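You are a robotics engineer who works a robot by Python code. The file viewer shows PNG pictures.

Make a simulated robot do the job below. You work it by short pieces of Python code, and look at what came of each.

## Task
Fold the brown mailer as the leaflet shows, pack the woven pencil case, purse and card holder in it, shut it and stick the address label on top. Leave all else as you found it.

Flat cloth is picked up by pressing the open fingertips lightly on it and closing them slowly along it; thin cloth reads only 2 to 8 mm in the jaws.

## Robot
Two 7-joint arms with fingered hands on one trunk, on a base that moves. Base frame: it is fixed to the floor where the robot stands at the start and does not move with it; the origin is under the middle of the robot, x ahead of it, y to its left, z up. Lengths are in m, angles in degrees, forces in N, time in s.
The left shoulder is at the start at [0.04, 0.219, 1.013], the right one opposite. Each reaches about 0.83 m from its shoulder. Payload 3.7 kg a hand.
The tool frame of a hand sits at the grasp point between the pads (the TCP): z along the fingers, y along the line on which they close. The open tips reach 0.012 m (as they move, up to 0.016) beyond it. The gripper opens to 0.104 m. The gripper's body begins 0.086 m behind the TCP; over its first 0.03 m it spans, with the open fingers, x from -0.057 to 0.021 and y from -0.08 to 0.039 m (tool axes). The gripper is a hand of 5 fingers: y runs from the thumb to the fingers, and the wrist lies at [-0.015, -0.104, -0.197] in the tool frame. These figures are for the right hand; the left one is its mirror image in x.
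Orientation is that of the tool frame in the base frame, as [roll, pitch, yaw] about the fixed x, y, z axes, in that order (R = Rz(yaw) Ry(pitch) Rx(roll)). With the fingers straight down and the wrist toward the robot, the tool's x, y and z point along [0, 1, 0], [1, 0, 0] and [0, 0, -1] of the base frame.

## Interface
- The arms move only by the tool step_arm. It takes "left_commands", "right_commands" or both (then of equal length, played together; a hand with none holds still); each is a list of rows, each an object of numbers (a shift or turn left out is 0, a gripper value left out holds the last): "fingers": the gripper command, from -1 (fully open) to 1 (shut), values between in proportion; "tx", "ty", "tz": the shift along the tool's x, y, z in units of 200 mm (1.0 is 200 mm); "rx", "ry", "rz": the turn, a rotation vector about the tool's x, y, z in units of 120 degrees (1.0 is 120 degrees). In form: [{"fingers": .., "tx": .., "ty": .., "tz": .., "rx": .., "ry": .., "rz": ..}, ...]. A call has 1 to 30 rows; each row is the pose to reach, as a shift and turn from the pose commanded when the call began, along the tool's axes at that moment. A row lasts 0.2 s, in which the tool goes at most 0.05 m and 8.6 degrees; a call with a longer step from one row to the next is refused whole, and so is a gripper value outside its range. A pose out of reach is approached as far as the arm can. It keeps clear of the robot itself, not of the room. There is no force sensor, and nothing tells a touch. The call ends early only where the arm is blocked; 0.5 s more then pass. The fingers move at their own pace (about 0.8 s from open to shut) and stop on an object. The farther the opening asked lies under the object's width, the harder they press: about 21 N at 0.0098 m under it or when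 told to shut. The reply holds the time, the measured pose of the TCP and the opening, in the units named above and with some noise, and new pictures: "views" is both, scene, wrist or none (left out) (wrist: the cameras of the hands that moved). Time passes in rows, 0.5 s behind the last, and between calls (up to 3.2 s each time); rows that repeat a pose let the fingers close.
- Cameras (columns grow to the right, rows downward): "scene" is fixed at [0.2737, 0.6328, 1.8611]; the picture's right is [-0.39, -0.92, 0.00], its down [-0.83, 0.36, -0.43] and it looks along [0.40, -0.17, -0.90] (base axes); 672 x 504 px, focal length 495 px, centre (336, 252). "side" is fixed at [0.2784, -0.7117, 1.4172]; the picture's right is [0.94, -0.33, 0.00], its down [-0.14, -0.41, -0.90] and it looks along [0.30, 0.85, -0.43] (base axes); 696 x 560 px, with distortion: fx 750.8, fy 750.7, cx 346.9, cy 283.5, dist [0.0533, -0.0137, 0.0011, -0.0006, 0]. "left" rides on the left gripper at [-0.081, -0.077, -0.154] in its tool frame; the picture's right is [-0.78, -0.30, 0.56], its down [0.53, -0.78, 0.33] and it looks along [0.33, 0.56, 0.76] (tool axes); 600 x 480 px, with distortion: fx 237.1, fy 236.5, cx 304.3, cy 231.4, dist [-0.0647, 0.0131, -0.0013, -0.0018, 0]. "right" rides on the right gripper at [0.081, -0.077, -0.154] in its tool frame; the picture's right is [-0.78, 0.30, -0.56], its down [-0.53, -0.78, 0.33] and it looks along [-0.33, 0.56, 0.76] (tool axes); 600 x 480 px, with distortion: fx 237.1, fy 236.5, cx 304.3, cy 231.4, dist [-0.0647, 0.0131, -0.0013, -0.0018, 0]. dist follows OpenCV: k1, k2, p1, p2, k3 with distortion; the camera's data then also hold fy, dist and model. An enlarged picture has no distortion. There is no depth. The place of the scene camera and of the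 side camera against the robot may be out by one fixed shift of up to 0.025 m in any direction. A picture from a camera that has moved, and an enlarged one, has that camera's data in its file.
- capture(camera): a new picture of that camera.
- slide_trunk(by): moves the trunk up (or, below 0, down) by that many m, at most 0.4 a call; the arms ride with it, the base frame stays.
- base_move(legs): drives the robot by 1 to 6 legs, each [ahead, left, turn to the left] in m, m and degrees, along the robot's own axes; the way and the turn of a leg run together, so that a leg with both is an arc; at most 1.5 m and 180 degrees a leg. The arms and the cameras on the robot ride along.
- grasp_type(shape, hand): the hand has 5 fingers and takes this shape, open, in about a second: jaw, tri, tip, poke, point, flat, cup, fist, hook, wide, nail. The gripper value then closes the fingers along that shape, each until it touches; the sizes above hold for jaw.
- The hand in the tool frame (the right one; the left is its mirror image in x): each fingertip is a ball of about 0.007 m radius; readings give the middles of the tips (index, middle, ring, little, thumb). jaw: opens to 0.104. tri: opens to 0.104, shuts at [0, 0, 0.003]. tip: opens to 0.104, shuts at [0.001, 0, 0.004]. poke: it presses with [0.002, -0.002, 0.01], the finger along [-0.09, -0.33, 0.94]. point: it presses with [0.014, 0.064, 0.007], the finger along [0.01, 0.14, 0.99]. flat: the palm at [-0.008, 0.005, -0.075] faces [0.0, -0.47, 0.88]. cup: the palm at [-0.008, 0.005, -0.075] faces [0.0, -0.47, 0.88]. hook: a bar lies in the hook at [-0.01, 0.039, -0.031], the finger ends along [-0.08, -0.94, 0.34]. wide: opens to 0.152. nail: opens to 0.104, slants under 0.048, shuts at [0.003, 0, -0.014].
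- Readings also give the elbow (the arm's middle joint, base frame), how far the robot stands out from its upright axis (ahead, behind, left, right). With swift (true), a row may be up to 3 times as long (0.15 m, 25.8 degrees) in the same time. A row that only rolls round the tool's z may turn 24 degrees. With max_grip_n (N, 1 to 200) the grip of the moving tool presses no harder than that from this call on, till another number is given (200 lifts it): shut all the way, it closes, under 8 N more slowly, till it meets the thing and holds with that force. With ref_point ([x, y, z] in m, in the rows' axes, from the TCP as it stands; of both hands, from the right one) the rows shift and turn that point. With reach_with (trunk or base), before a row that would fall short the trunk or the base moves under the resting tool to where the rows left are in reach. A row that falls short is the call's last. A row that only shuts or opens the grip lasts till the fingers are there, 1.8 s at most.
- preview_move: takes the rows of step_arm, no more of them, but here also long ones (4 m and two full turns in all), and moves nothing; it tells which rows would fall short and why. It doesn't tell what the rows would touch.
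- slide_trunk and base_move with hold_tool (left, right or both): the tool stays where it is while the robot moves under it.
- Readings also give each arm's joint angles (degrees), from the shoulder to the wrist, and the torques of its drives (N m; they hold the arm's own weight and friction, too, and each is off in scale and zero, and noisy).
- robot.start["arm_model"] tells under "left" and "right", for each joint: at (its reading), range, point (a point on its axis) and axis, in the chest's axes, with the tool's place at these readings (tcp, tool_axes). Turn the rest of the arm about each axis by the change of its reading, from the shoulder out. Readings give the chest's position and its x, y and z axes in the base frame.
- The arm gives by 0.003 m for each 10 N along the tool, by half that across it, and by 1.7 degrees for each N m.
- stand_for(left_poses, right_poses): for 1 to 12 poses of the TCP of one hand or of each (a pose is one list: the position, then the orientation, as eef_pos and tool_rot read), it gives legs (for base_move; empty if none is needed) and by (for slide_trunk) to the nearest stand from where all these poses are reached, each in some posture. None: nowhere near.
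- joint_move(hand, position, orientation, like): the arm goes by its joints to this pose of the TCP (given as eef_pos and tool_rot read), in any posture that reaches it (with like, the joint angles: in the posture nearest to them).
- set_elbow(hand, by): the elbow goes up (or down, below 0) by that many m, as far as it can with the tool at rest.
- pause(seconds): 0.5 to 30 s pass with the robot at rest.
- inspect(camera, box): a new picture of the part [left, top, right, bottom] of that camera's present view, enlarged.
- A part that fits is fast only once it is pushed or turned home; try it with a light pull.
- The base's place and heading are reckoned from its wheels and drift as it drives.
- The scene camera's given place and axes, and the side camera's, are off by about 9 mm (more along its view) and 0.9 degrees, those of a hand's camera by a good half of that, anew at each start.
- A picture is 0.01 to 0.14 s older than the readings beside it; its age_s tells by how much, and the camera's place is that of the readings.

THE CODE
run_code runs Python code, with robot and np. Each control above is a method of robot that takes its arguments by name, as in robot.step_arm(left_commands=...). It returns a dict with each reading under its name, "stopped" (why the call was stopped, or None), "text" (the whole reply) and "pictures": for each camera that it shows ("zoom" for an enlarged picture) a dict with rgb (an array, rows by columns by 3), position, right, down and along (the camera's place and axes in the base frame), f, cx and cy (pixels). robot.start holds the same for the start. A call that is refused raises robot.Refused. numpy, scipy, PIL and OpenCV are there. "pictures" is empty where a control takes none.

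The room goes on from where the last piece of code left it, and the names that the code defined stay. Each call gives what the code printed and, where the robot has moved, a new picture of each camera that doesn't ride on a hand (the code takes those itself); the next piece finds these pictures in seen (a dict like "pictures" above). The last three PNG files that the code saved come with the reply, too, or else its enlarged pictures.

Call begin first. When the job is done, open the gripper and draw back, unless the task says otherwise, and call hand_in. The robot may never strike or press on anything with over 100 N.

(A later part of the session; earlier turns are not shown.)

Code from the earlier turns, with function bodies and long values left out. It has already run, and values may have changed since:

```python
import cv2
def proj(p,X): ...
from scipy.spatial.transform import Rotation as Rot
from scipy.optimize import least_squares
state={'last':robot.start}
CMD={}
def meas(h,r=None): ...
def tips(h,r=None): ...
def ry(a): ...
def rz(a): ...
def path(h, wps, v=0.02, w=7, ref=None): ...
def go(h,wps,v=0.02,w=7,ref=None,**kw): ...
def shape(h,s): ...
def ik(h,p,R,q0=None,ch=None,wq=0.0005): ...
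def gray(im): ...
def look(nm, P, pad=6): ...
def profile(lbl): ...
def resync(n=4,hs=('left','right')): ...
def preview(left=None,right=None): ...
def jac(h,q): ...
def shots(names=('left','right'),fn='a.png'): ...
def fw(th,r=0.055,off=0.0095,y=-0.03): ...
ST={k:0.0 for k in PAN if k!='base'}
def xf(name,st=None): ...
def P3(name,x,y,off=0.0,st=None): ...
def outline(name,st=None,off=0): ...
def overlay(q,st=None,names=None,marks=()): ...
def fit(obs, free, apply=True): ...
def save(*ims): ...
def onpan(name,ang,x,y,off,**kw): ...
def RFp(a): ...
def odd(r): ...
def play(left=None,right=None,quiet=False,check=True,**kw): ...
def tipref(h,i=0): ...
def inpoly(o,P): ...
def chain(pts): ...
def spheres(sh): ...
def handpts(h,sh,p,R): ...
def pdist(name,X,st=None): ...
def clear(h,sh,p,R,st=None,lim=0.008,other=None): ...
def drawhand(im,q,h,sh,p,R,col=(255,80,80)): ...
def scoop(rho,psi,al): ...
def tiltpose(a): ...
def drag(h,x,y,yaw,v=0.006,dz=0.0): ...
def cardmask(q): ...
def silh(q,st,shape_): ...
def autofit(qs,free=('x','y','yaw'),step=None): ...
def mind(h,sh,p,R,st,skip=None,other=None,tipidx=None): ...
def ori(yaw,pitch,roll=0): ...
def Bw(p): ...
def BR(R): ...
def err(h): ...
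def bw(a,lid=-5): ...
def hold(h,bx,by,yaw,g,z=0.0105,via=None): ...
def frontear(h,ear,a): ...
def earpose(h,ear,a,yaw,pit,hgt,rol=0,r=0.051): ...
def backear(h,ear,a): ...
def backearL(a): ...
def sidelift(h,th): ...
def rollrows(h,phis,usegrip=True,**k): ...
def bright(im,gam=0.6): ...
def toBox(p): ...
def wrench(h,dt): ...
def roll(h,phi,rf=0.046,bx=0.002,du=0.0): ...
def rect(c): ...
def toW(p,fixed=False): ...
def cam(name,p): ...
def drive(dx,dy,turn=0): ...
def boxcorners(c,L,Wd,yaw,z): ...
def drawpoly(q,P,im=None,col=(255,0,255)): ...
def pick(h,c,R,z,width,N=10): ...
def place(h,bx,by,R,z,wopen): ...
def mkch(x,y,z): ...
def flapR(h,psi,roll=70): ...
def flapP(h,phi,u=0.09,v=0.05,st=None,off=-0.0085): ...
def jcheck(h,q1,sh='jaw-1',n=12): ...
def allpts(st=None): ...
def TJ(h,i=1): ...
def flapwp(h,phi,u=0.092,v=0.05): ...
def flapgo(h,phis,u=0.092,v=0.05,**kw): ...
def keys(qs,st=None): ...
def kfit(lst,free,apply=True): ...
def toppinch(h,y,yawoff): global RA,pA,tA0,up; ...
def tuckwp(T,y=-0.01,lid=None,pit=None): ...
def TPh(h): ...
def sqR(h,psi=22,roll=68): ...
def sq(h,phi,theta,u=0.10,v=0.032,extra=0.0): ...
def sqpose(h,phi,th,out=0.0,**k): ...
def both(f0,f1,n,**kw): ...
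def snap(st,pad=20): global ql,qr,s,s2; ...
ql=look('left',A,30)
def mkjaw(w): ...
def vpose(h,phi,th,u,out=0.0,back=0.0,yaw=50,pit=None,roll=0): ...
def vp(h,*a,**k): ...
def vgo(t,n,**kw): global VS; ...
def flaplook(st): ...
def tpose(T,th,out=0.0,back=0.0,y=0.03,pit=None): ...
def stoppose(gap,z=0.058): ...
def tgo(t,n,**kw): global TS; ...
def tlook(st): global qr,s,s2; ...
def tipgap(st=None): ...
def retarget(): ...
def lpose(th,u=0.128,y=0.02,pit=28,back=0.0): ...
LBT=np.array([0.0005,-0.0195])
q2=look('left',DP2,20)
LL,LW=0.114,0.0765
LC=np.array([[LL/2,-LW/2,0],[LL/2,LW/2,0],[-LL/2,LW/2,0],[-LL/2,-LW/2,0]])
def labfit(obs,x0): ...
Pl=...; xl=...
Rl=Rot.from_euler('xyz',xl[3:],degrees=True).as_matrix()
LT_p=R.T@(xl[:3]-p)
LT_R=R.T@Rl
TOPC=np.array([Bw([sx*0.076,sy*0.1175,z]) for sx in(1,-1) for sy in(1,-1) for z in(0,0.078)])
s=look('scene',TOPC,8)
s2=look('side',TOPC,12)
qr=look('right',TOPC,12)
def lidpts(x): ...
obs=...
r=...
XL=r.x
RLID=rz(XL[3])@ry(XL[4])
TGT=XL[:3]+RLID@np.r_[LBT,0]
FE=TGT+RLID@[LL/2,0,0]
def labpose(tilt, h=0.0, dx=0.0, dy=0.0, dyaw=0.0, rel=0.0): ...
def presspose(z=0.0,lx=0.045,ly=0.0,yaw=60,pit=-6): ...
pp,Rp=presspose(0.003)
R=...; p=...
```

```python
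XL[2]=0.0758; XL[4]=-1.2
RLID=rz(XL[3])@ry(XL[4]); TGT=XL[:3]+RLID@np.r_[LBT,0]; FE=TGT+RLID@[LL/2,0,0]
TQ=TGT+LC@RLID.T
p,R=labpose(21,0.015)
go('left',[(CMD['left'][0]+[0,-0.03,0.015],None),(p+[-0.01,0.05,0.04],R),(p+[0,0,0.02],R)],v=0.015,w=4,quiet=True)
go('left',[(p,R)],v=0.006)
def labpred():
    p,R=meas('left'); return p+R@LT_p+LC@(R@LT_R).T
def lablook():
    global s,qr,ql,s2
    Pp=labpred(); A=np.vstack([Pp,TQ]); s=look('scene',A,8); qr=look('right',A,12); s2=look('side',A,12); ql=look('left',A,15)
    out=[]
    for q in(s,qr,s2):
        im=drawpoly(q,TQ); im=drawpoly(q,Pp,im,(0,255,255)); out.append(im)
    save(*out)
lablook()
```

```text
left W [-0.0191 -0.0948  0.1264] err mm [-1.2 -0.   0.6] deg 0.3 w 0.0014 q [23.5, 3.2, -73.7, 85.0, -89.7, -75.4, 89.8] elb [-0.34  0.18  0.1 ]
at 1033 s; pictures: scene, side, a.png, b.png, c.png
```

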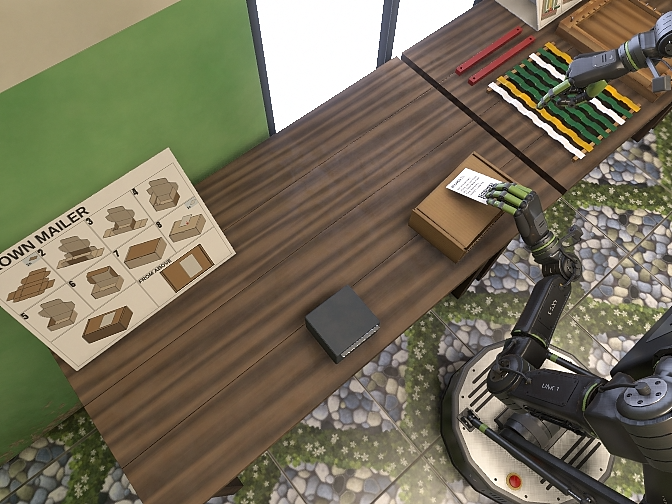

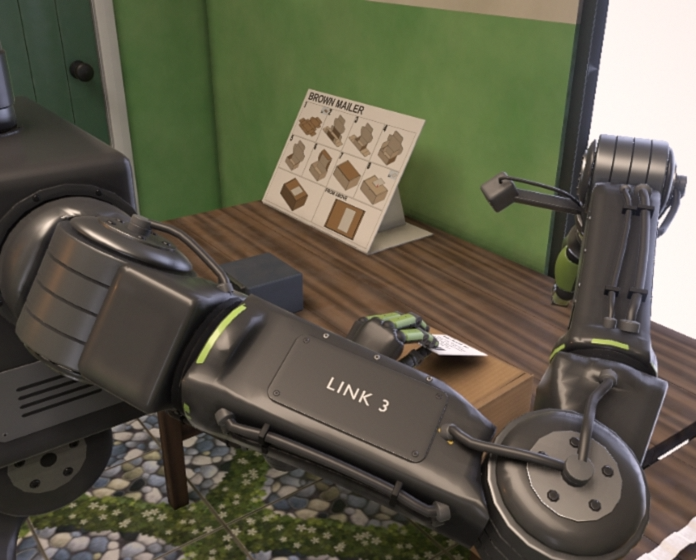

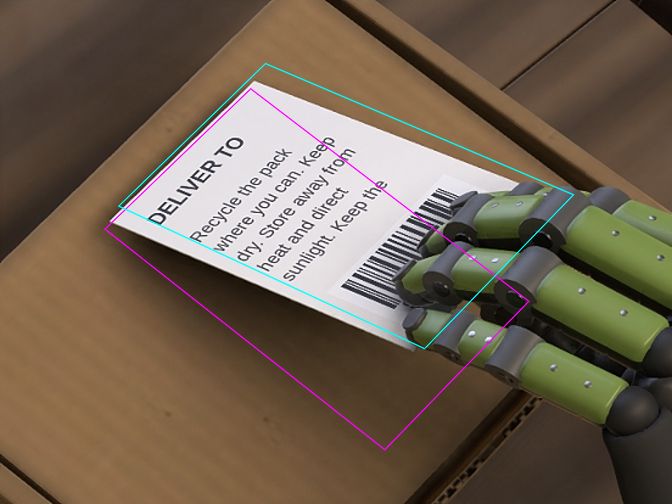

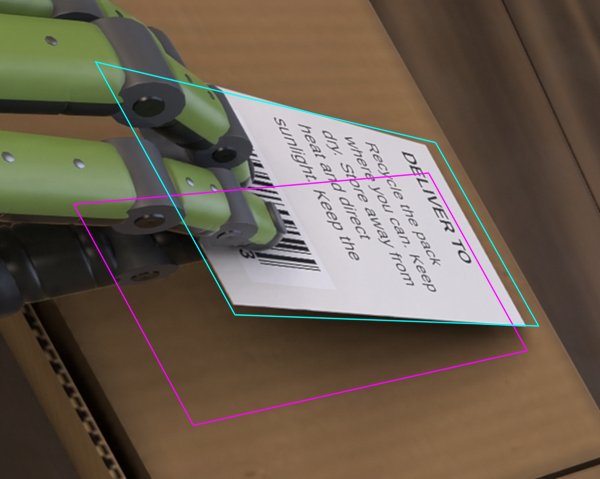

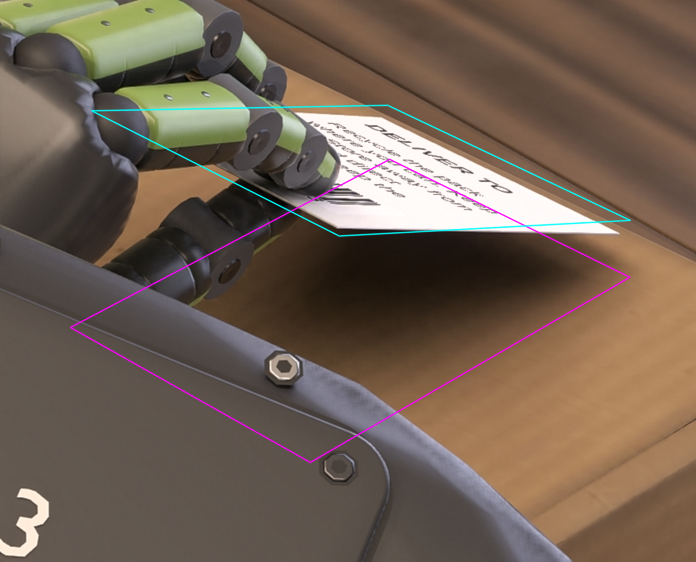

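```python
def relab(obs):
    global LT_p,LT_R
    p,R=meas('left'); x0=np.r_[p+R@LT_p,Rot.from_matrix(R@LT_R).as_euler('xyz',degrees=True)]
    xl,Pl=labfit(obs,x0); Rl=Rot.from_euler('xyz',xl[3:],degrees=True).as_matrix()
    LT_p=R.T@(xl[:3]-p); LT_R=R.T@Rl
    print('corners rel target',np.round((Pl-TQ)@RLID,4).tolist()); print('tips in label',np.round((tips('left')-xl[:3])@Rl,4).tolist())
relab([(s,0,253,82),(s,1,111,220),(s,2,413,349),(qr,0,525,325),(qr,1,428,143),(qr,3,234,304),(s2,0,619,234),(s2,1,380,117),(s2,3,337,228)])
for tilt,rel in((22,0),(20,0),(16,10),(15,14)):
    p,R=labpose(tilt,rel=rel); print(tilt,rel,np.round(p,4),clear('left','jaw1',p,R,None,0.02,('right','point',pp,Rp)))
p,R=labpose(22,0.006)
go('left',[(p,R)],v=0.004,w=2)
pp,Rp=presspose(0.05)
go('right',[(pp+[0,-0.08,0.04],Rp),(pp,Rp)],v=0.02)
lablook()
```

```text
[ 0.0234 -0.0803  0.1099  0.6807 22.6085  6.3633] res [ 2.2 -2.9 -2.1 -0.7  0.2 -0.3  3.1  1.7 -0.3  0.5  2.7  0.  -1.9  1.5
 -3.1 -0.6 -2.5  0.6]
corners rel target [[-0.0013, 0.0036, 0.0106], [-0.0014, 0.0036, 0.0114], [0.0083, 0.003, 0.0575], [0.0084, 0.003, 0.0566]]
tips in label [[-0.0432, -0.0167, 0.0052], [-0.0452, 0.0004, 0.0071], [-0.0473, 0.0174, 0.0067], [-0.0602, 0.033, 0.0067], [-0.0444, -0.0088, -0.0044]]
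22 0 [-0.0184 -0.0978  0.1128] {'F:t': 12, 'T:t': 15, 'lid:t': 15}
20 0 [-0.0196 -0.098   0.1094] {'F:t': 7, 'T:t': 10, 'lid:t': 10}
16 10 [-0.0217 -0.0982  0.1028] {'F:t': 6, 'T:t': 8, 'lid:t': 8}
15 14 [-0.0221 -0.0982  0.1012] {'F:t': 7, 'T:t': 9, 'lid:t': 9}
left W [-0.0192 -0.0977  0.1206] err mm [-0.7  0.2  1.7] deg 0.2 w 0.0013 q [23.8, 2.1, -74.7, 81.3, -92.2, -76.8, 93.1] elb [-0.34  0.18  0.1 ]
right W [ 0.0506 -0.1409  0.1416] err mm [-1.5  0.9  1.3] deg 0.3 w 0.0962 q [63.4, 27.6, -52.3, 77.9, 74.9, -79.1, -27.0] elb [-0.2  -0.38  0.27]
at 1037 s; pictures: scene, side, a.png, b.png, c.png
```

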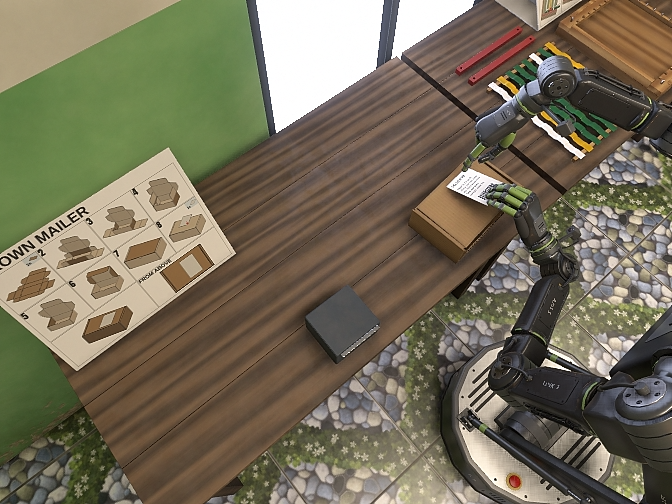

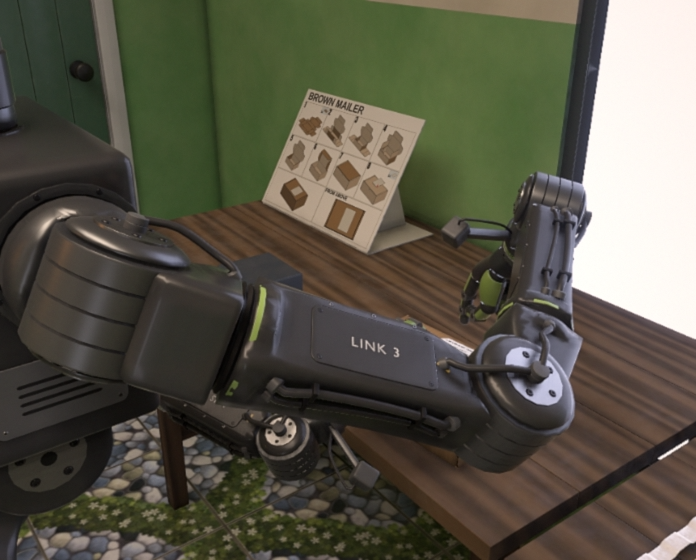

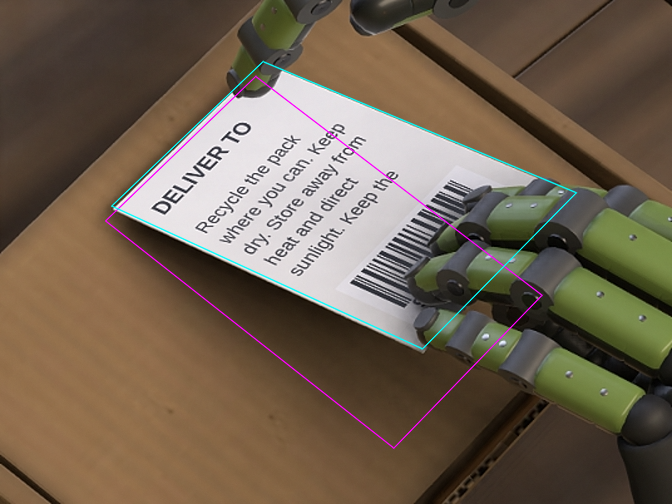

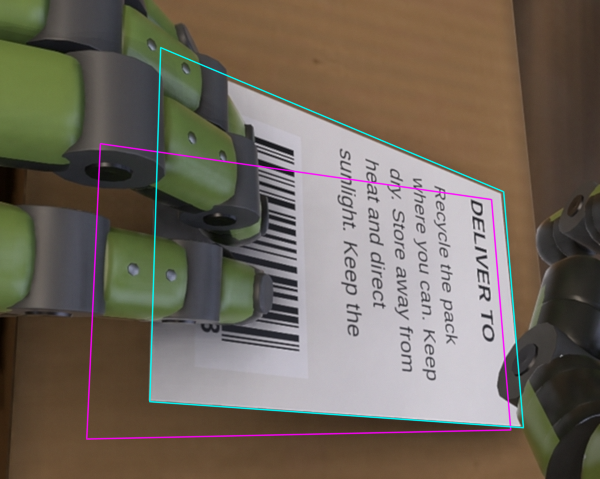

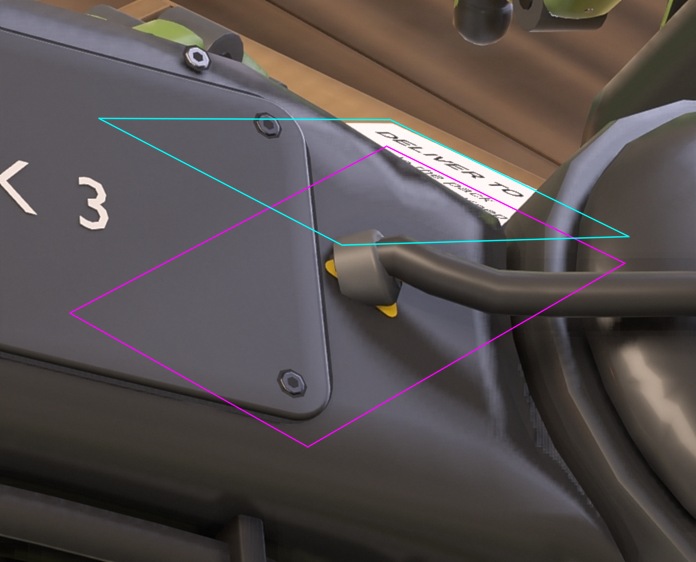

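```python
go('left',[labpose(22,0.001,dx=0.0005),labpose(21.5,-0.0005,dx=0.0005)],v=0.002,w=2,quiet=True)
go('left',[labpose(19,0,dx=0.0005,rel=4),labpose(16,0,dx=0.0005,rel=9)],v=0.002,w=2)
print(np.array(state['last']['left_fingertips']))
lablook()
```

```text
left W [-0.0209 -0.0969  0.1053] err mm [0.3 1.2 2.5] deg 0.2 w 0.0007 q [22.6, 2.0, -74.4, 80.9, -90.7, -76.2, 93.3] elb [-0.34  0.18  0.1 ]
[[-0.0058  0.0068  0.0033]
 [ 0.0118  0.0057  0.0029]
 [ 0.0261  0.0039 -0.0003]
 [ 0.0437  0.0052 -0.0116]
 [-0.0014 -0.0037  0.0018]]
at 1039 s; pictures: scene, side, a.png, b.png, c.png
```

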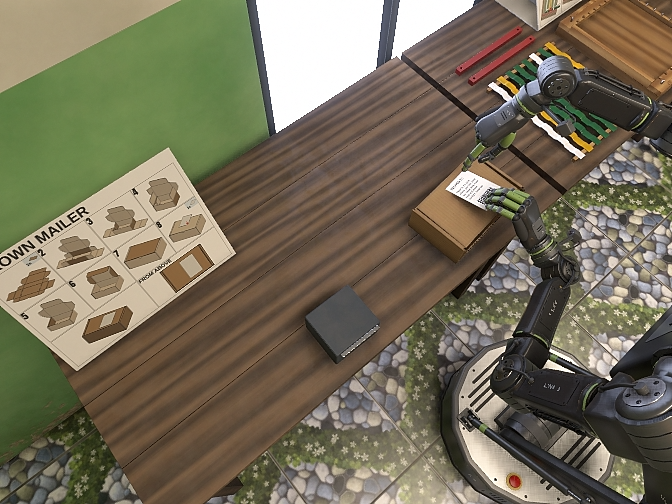

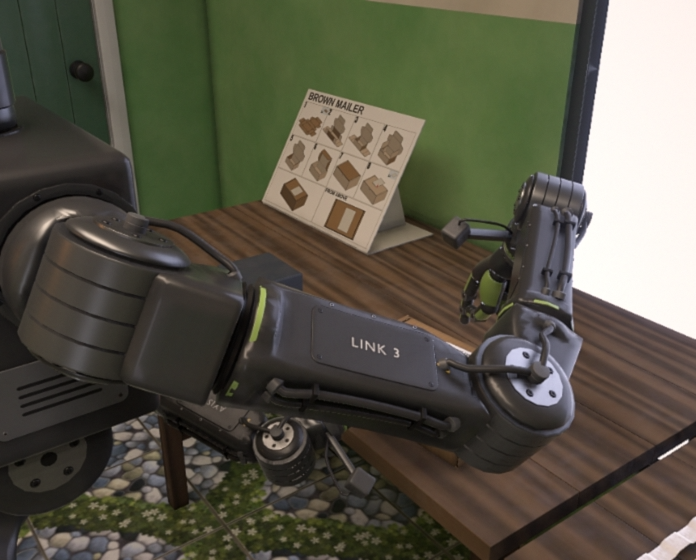

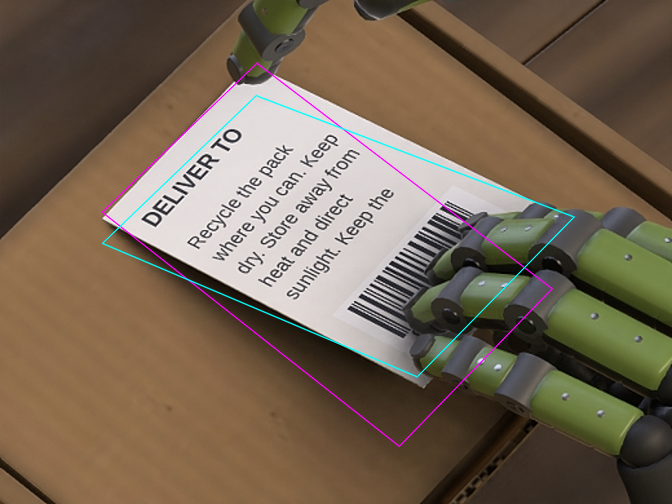

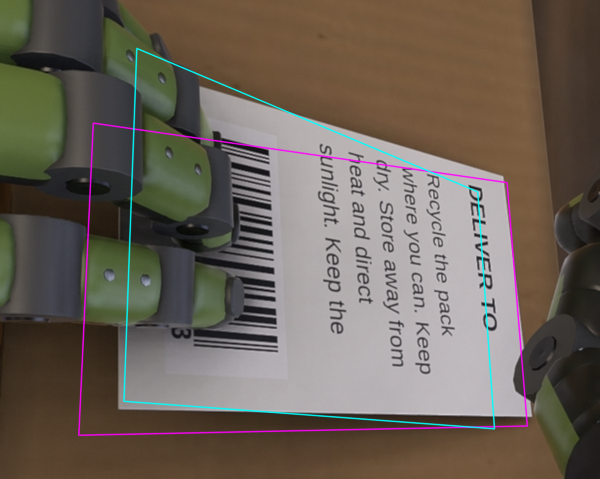

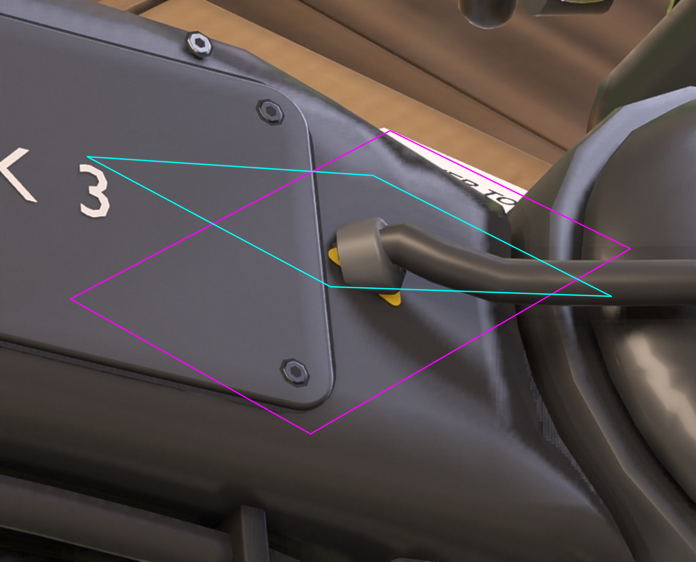

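```python
go('left',[labpose(16,0,dx=0.0005,dy=-0.0012,rel=9)],v=0.002,w=2)
TP=list(state['last']['right_fingertips'][0]); print(TP)
go('right',[presspose(0.012)],v=0.008,quiet=True)
tB0=np.array(state['last']['right_joint torques'])
for z in(0.006,0.004,0.002):
    go('right',[presspose(z)],v=0.002); print(z,np.round((tips('right')[0]-TGT)@RLID,4),np.round(wrench('right',np.array(state['last']['right_joint torques'])-tB0)[:3],1))
lablook()
```

```text
left W [-0.021  -0.0993  0.1053] err mm [0.1 0.1 2.5] deg 0.3 w 0.0007 q [22.6, 1.7, -74.4, 80.5, -90.8, -76.3, 93.4] elb [-0.34  0.18  0.1 ]
[0.0146, 0.0631, 0.0004]
right W [ 0.0526 -0.1407  0.0971] err mm [-0.7  1.8  0.3] deg 0.3 w 0.0962 q [60.2, 27.4, -54.7, 75.6, 74.0, -73.9, -29.7] elb [-0.21 -0.38  0.26]
0.006 [0.0446 0.0019 0.0137] [-4.1 -1.4  0.2]
right W [ 0.0536 -0.142   0.0959] err mm [0.2 0.5 1.1] deg 0.3 w 0.0962 q [60.0, 27.4, -54.7, 75.6, 74.0, -73.7, -29.8] elb [-0.21 -0.38  0.26]
0.004 [0.0454 0.0005 0.0124] [-6.3 -1.6 -0.1]
right W [ 0.0519 -0.1401  0.0942] err mm [-1.5  2.3  1.4] deg 0.4 w 0.0 q [59.9, 27.4, -54.7, 75.4, 74.0, -73.5, -30.0] elb [-0.21 -0.38  0.26]
0.002 [0.0439 0.0025 0.0109] [-2.6 -0.4 -1.6]
at 1044 s; pictures: scene, side, a.png, b.png, c.png
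```

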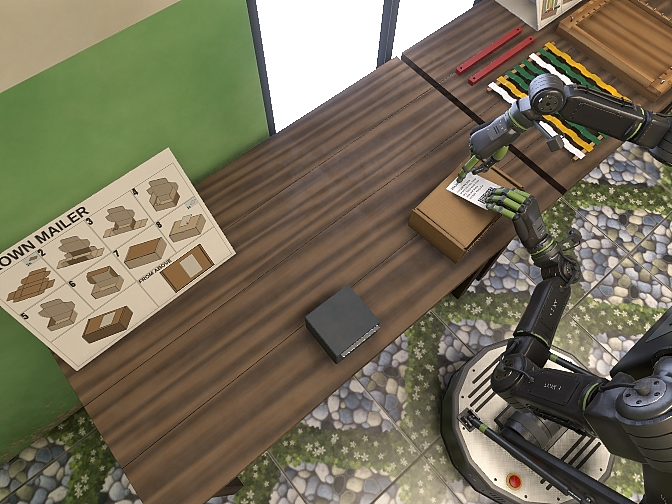

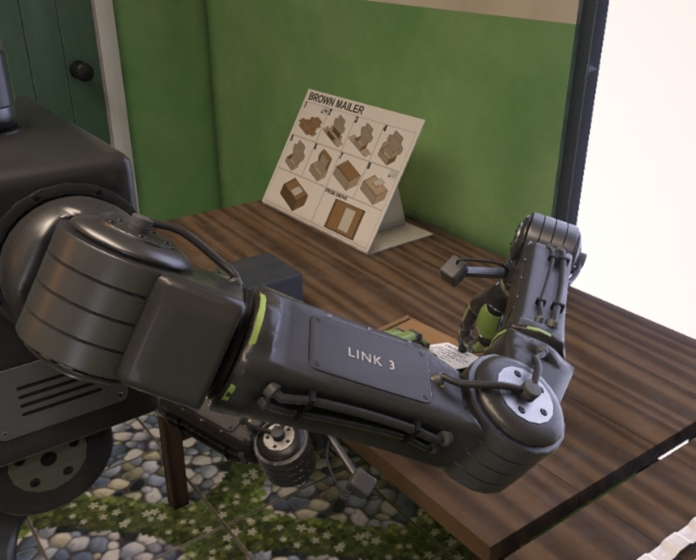

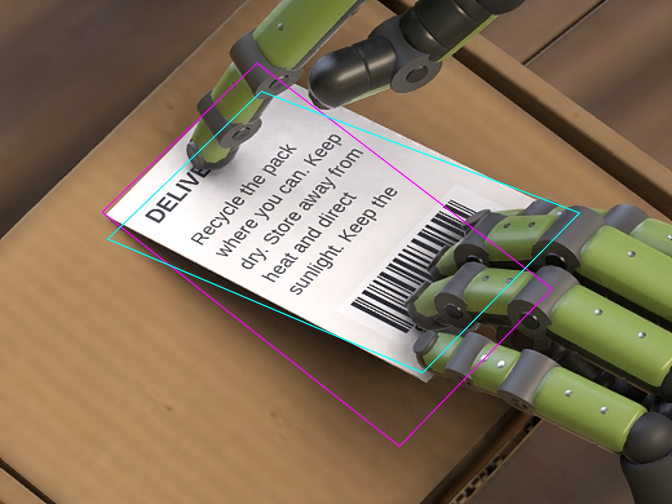

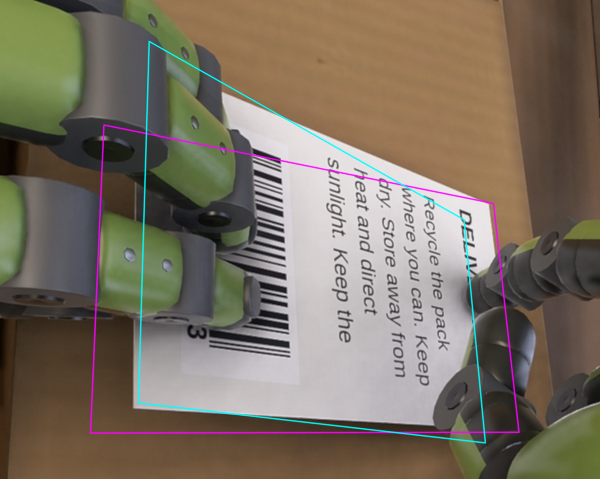

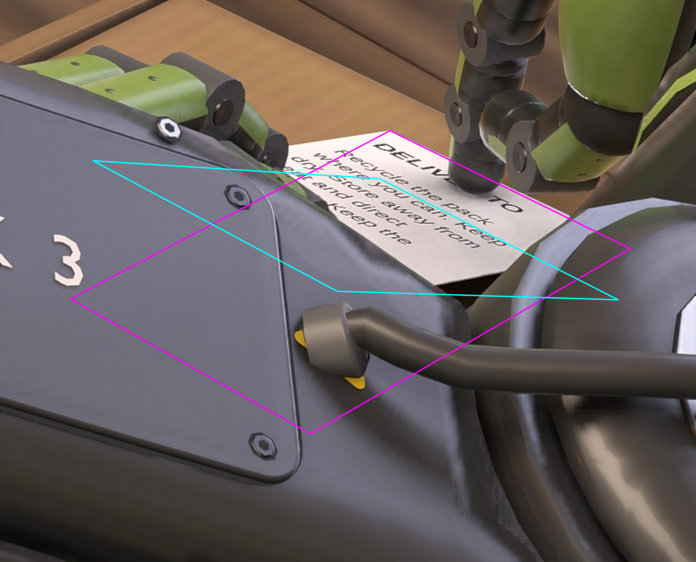

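```python
go('right',[presspose(0.0)],v=0.002); print(np.round((tips('right')[0]-TGT)@RLID,4))
p0,R0_=CMD['left']; ex=RLID[:,0]
play(left=[(p0+[0,0,0.002],R0_,1-0.002/0.052),(p0+[0,0,0.004],R0_,1-0.009/0.052),(p0+[0,0,0.004],R0_,1-0.009/0.052)],max_grip_n=200)
print(np.array(state['last']['left_fingertips'])[:,1])
go('left',[(p0+[0,0,0.004]-ex*0.008,R0_)],v=0.002)
lablook()
```

```text
right W [ 0.0528 -0.1415  0.093 ] err mm [-0.7  0.9  2.2] deg 0.8 w 0.0 q [59.6, 27.5, -54.5, 75.3, 74.2, -73.2, -30.3] elb [-0.21 -0.38  0.26]
[0.0458 0.0017 0.0105]
left W [-0.0222 -0.0976  0.1081] err mm [-1.2  1.7  1.3] deg 0.2 w 0.007 q [22.6, 1.9, -74.2, 81.4, -90.6, -76.0, 92.7] elb [-0.34  0.18  0.1 ]
[ 0.0103  0.0103  0.0078  0.0094 -0.007 ]
left W [-0.0295 -0.101   0.1093] err mm [-0.5 -0.8  2.7] deg 0.3 w 0.0069 q [21.9, 1.9, -74.6, 82.3, -91.1, -76.6, 91.9] elb [-0.35  0.18  0.1 ]
at 1047 s; pictures: scene, side, a.png, b.png, c.png
```

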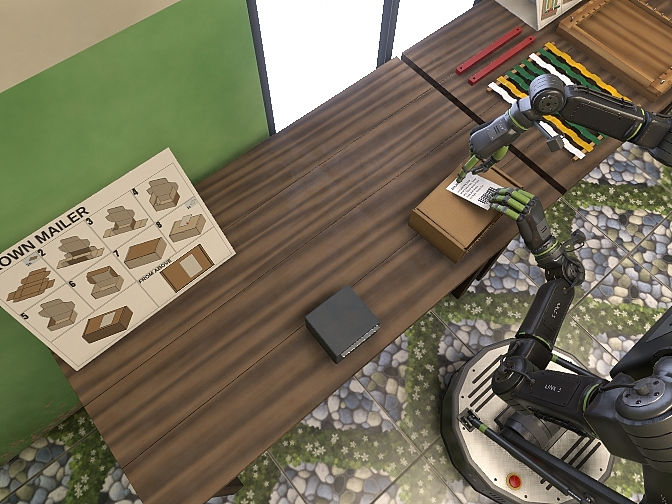

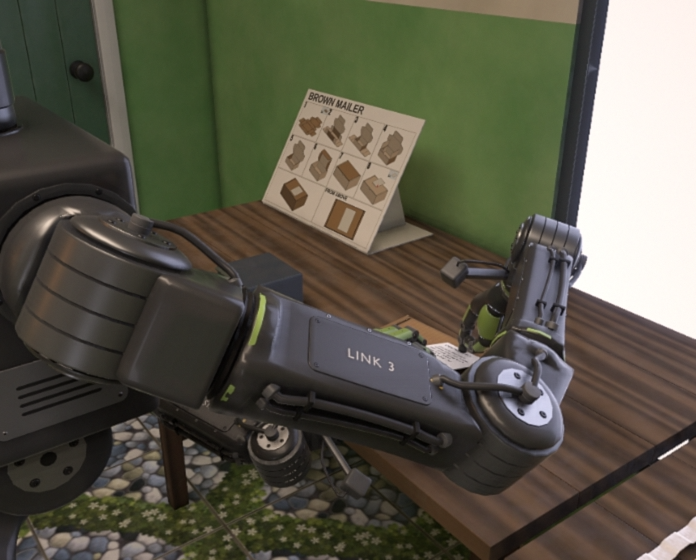

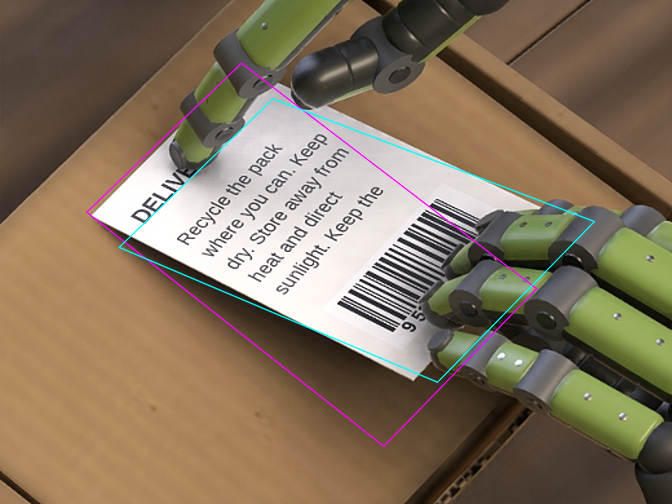

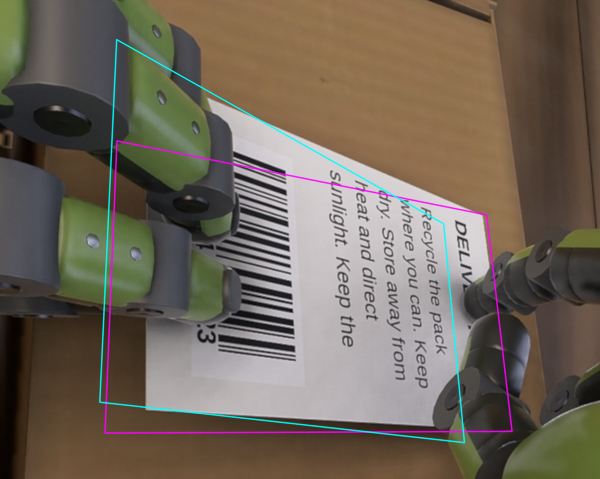

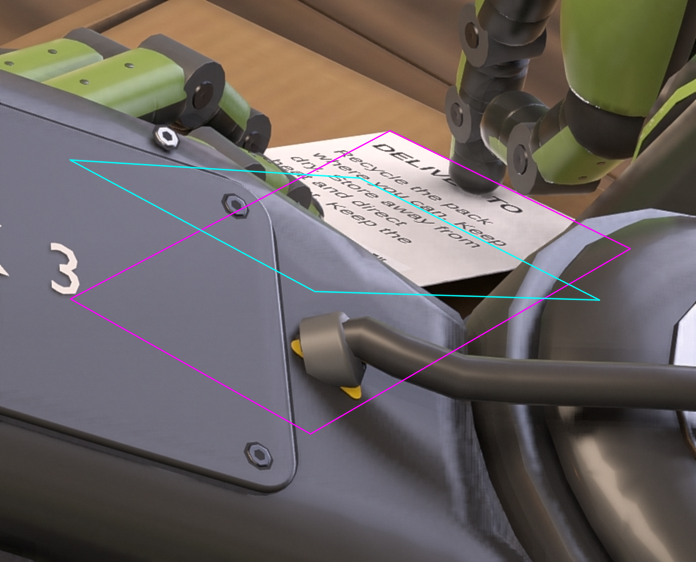

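```python
L=path('left',[(p0+[0,0,0.001]-ex*0.014,R0_),(p0+[0,0,-0.001]-ex*0.028,R0_)],v=0.0015)
n=len(L); Rr=[]
for k in range(n):
    c,R_=presspose(-0.003*(k+1)/n); Rr.append((c,R_,None))
play(left=L,right=Rr)
go('left',[(p0+[0,0,0.01]-ex*0.06,R0_)],v=0.008)
print(np.round((tips('right')[0]-TGT)@RLID,4))
def lablook2():
    global s,qr,ql,s2
    A=np.vstack([TQ,TQ+[0,0,0.02]]); s=look('scene',A,10); qr=look('right',A,20); s2=look('side',A,15); ql=look('left',A,20)
    save(drawpoly(s,TQ),drawpoly(qr,TQ),ql['rgb'])
lablook2()
```

```text
left W [-0.0493 -0.1022  0.1021] err mm [-0.4  0.   0.9] deg 0.3 w 0.0099 q [19.8, 2.0, -76.0, 83.1, -92.8, -78.2, 91.8] elb [-0.36  0.18  0.09]
right W [ 0.0522 -0.1428  0.0903] err mm [-1.3 -0.4  2.5] deg 0.8 w 0.0 q [59.3, 27.5, -54.4, 75.1, 74.1, -72.9, -30.7] elb [-0.21 -0.38  0.25]
left W [-0.0806 -0.1048  0.1121] err mm [0.1 0.8 0.5] deg 0.3 w 0.0099 q [17.5, 2.7, -78.5, 88.3, -93.8, -80.8, 87.5] elb [-0.37  0.18  0.09]
[ 0.0443 -0.0014  0.0092]
at 1052 s; pictures: scene, side, a.png, b.png, c.png
```

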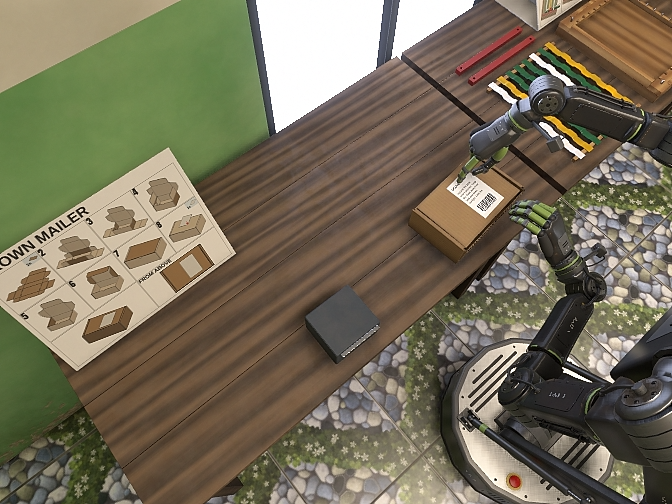

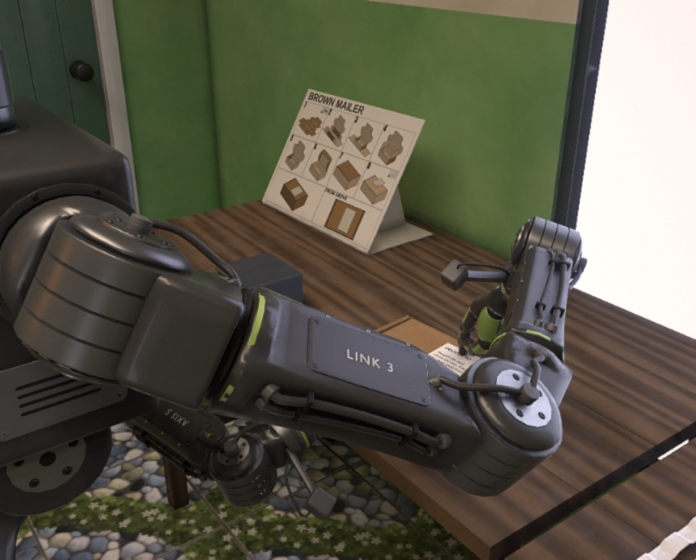

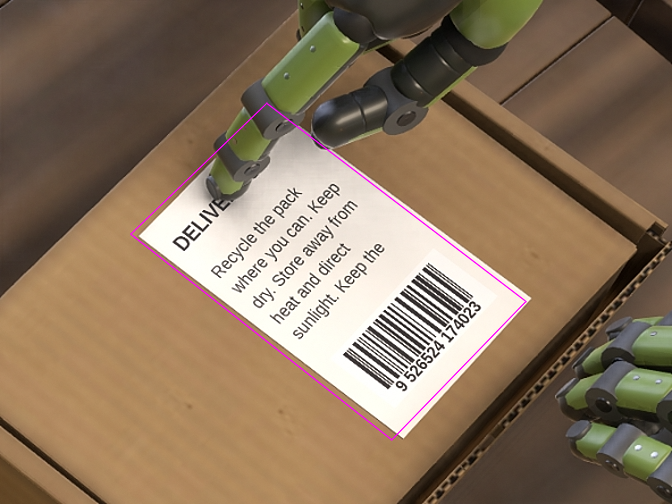

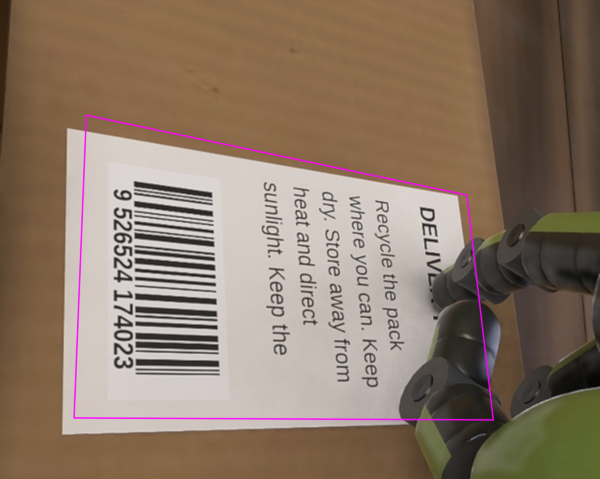

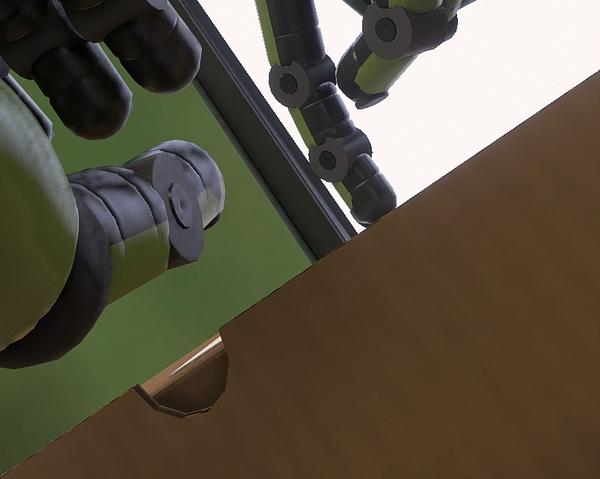

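```python
p1,R1=CMD['left']
go('left',[(p1+[-0.02,0.02,0.06],R1,-1),([-0.07,0.17,0.19],ori(0,55))],v=0.02)
def press(lx,ly,start=0.002,dz=0.0035,zmin=-0.011):
    c,R_=presspose(0.012,lx,ly); cur=CMD['right'][0]
    go('right',[(np.r_[cur[:2],c[2]],R_),(c,R_)],v=0.01,quiet=True)
    z=start+0.002; go('right',[presspose(z,lx,ly)],v=0.003,quiet=True); e0=meas('right')[0][2]-CMD['right'][0][2]; t0=np.array(state['last']['right_joint torques']); k0=tipref('right')
    while z>zmin:
        z-=0.002; go('right',[presspose(z,lx,ly)],v=0.002,quiet=True)
        e=meas('right')[0][2]-CMD['right'][0][2]-e0; bend=np.linalg.norm(tipref('right')-k0)
        if e>dz or bend>0.004: break
    play(right=[CMD['right']+(None,)]*4,quiet=True)
    print((lx,ly),'cmd z',round(z,4),'err',round(e,4),'bend',round(bend,4),'tip',np.round((tips('right')[0]-TGT)@RLID,4),'F',np.round(wrench('right',np.array(state['last']['right_joint torques'])-t0)[:3],1))
press(0.04,-0.002); press(-0.002,-0.002)
go('right',[presspose(0.02,-0.002,-0.002)],v=0.006,quiet=True)
lablook2()
```

```text
left W [-0.0703  0.1719  0.1927] err mm [-0.3  1.9  2.7] deg 0.4 w 0.0974 q [13.0, 59.5, -53.3, 140.0, -48.6, -66.7, 89.1] elb [-0.42  0.45  0.23]
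(0.04, -0.002) cmd z -0.006 err 0.0039 bend 0.0007 tip [ 0.0402 -0.0005  0.0066] F [-1.8  0.8 -7.9]
(-0.002, -0.002) cmd z -0.002 err 0.0046 bend 0.0011 tip [-0.0023 -0.0018  0.0095] F [-2.7 -1.8 -1.8]
at 1075 s; pictures: scene, side, a.png, b.png, c.png
```

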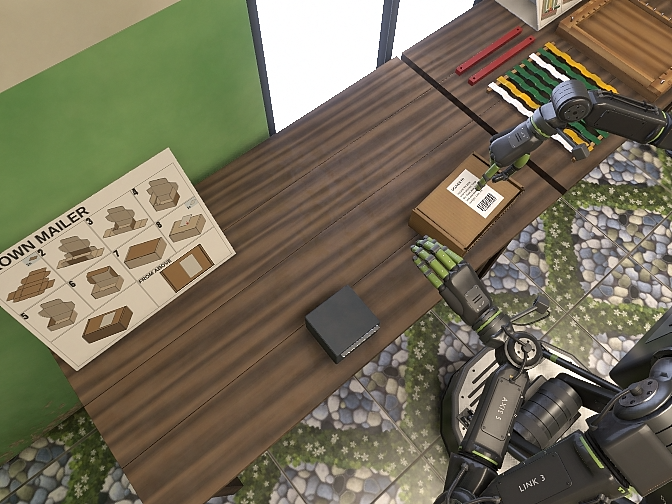

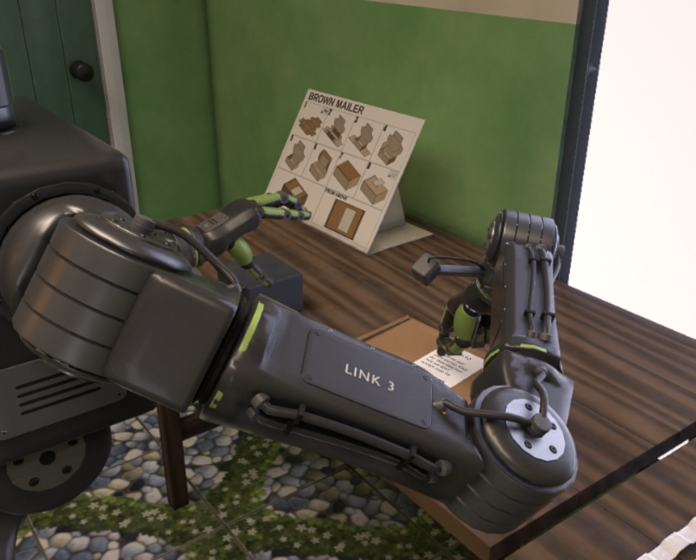

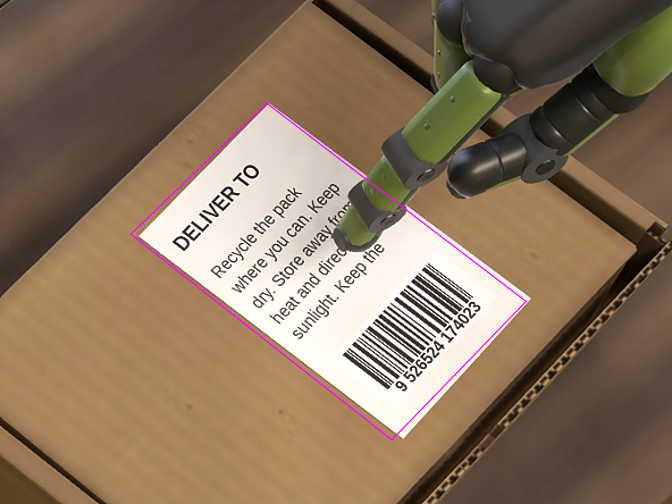

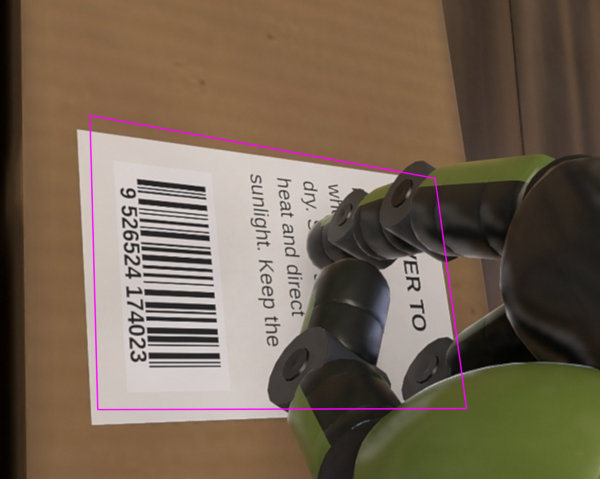

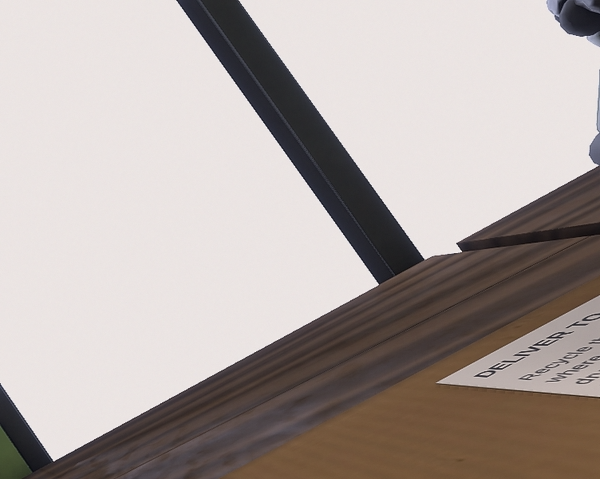

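```python
def press2(lx,ly,z=-0.0065):
    c,R_=presspose(0.012,lx,ly); cur=CMD['right'][0]
    go('right',[(np.r_[cur[:2],c[2]],R_,None,0.005),(c,R_)],v=0.012,quiet=True)
    go('right',[presspose(0.004,lx,ly)],v=0.004,quiet=True); t0=np.array(state['last']['right_joint torques'])
    go('right',[presspose(z,lx,ly)],v=0.002,quiet=True); play(right=[CMD['right']+(None,)]*5,quiet=True)
    print((lx,ly),'err',round(meas('right')[0][2]-CMD['right'][0][2],4),'tip',np.round((tips('right')[0]-TGT)@RLID,4),tipref('right'),'F',np.round(wrench('right',np.array(state['last']['right_joint torques'])-t0)[:3],1))
for lx,ly in((-0.002,-0.002),(0.041,0.022),(0.041,-0.027),(-0.044,-0.027),(-0.044,0.022)): press2(lx,ly)
go('right',[presspose(0.012,-0.044,0.022)],v=0.004,quiet=True)
go('right',[presspose(0.06,-0.02,-0.03)],v=0.012)
lablook2()
```

```text
(-0.002, -0.002) err 0.0052 tip [-0.0016 -0.0002  0.007 ] [0.0141 0.0629 0.    ] F [ 1.5  1.2 -6.4]
(0.041, 0.022) err 0.0056 tip [0.0417 0.0245 0.0078] [ 0.0135  0.0626 -0.0003] F [ 0.2  0.5 -6.6]
(0.041, -0.027) err 0.0058 tip [ 0.0412 -0.0265  0.0085] [ 0.0138  0.0631 -0.0008] F [ 2.5  1.8 -5.2]
(-0.044, -0.027) err 0.0045 tip [-0.0459 -0.0271  0.0063] [0.0145 0.062  0.    ] F [ 0.5 -0.4 -5.1]
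(-0.044, 0.022) err 0.0044 tip [-0.0445  0.022   0.0052] [0.014  0.0626 0.0009] F [ 2.8  2.3 -6.9]
right W [-0.0128 -0.179   0.1507] err mm [-3.5  0.3  1.3] deg 0.2 w 0.0001 q [57.9, 39.9, -50.0, 96.7, 77.7, -80.2, -20.7] elb [-0.25 -0.45  0.27]
at 1115 s; pictures: scene, side, a.png, b.png, c.png
```

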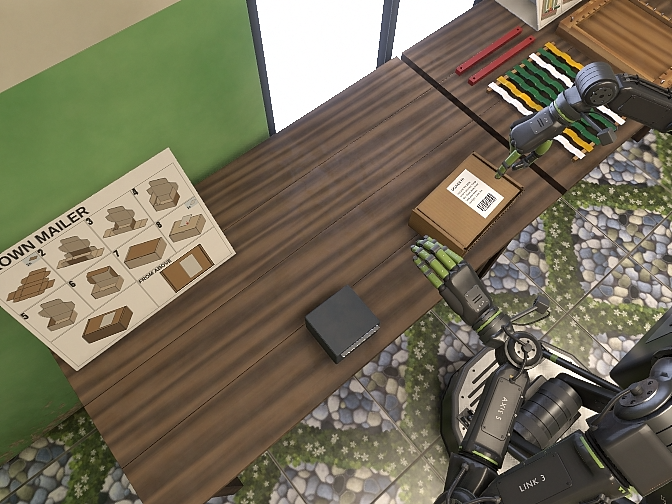

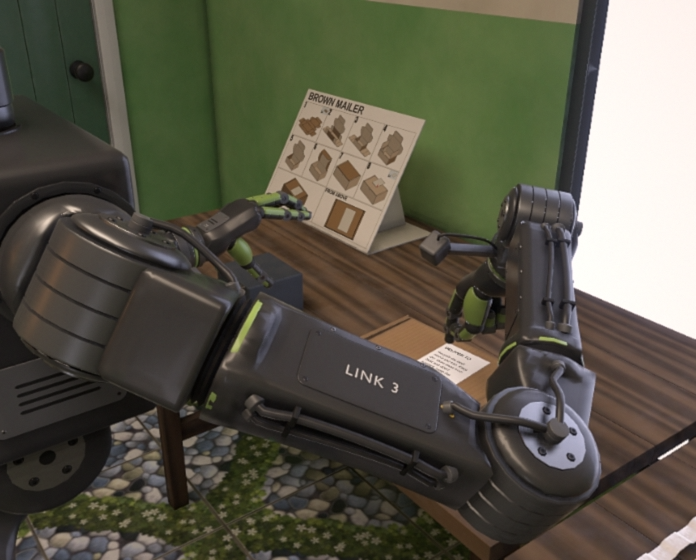

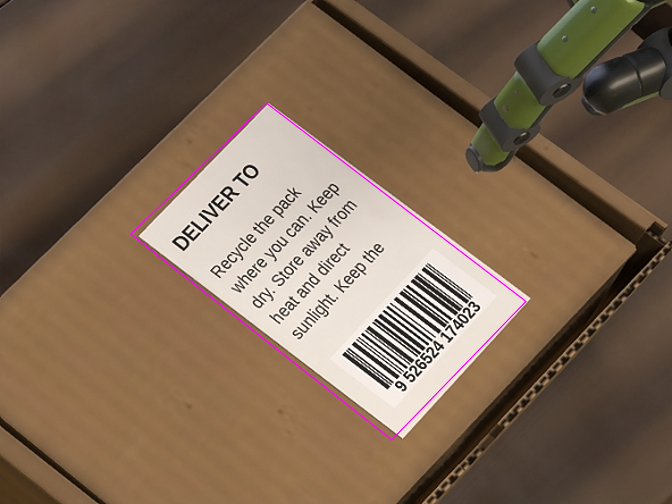

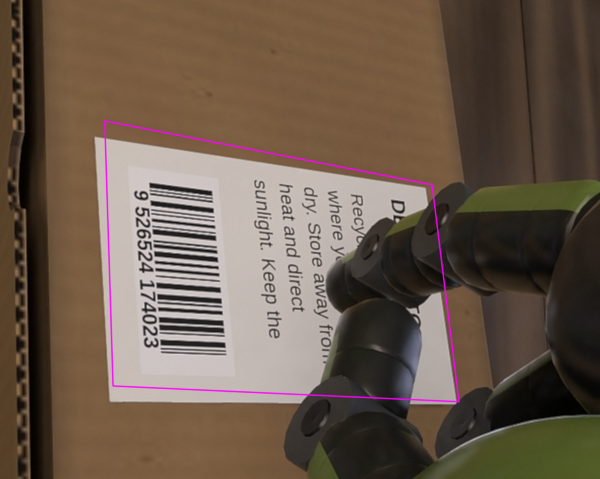

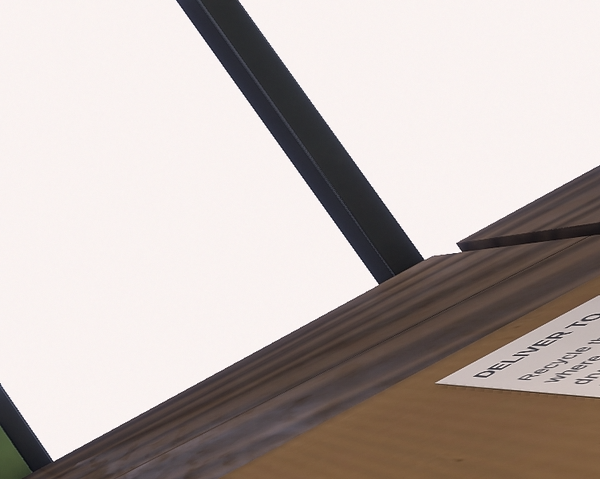

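```python
s_before=look('scene',np.vstack([TQ,TQ+[0,0,0.02]]),10)
press2(-0.002,-0.002,z=-0.0105); play(right=[CMD['right']+(None,)]*8,quiet=True)
go('right',[presspose(-0.004,-0.002,-0.002)],v=0.002,quiet=True)
go('right',[presspose(-0.004,0.006,0.006)],v=0.002); print(np.round((tips('right')[0]-TGT)@RLID,4))
go('right',[presspose(0.012,0.006,0.006)],v=0.004,quiet=True)
go('right',[presspose(0.08,-0.02,-0.10)],v=0.015)
lablook2()
d=cv2.absdiff(cv2.GaussianBlur(s_before['rgb'],(3,3),0),cv2.GaussianBlur(s['rgb'],(3,3),0))
save(drawpoly(s,TQ),np.clip(d.astype(int)*3,0,255).astype(np.uint8))
```

```text
(-0.002, -0.002) err 0.0083 tip [-0.0044 -0.0011  0.0067] [0.0142 0.0624 0.0003] F [  0.2   2.5 -10.2]
right W [ 0.0124 -0.1393  0.0893] err mm [-1.7  1.3  3.3] deg 0.4 w 0.096 q [54.8, 31.8, -53.4, 87.2, 71.6, -73.7, -24.1] elb [-0.23 -0.41  0.24]
[0.006  0.0071 0.0072]
right W [-0.0036 -0.2479  0.1683] err mm [-1.3  1.  -1.1] deg 0.2 w 0.0001 q [58.8, 46.8, -46.3, 93.0, 84.5, -82.6, -29.6] elb [-0.26 -0.47  0.29]
at 1137 s; pictures: scene, side, c.png, a.png, b.png
```

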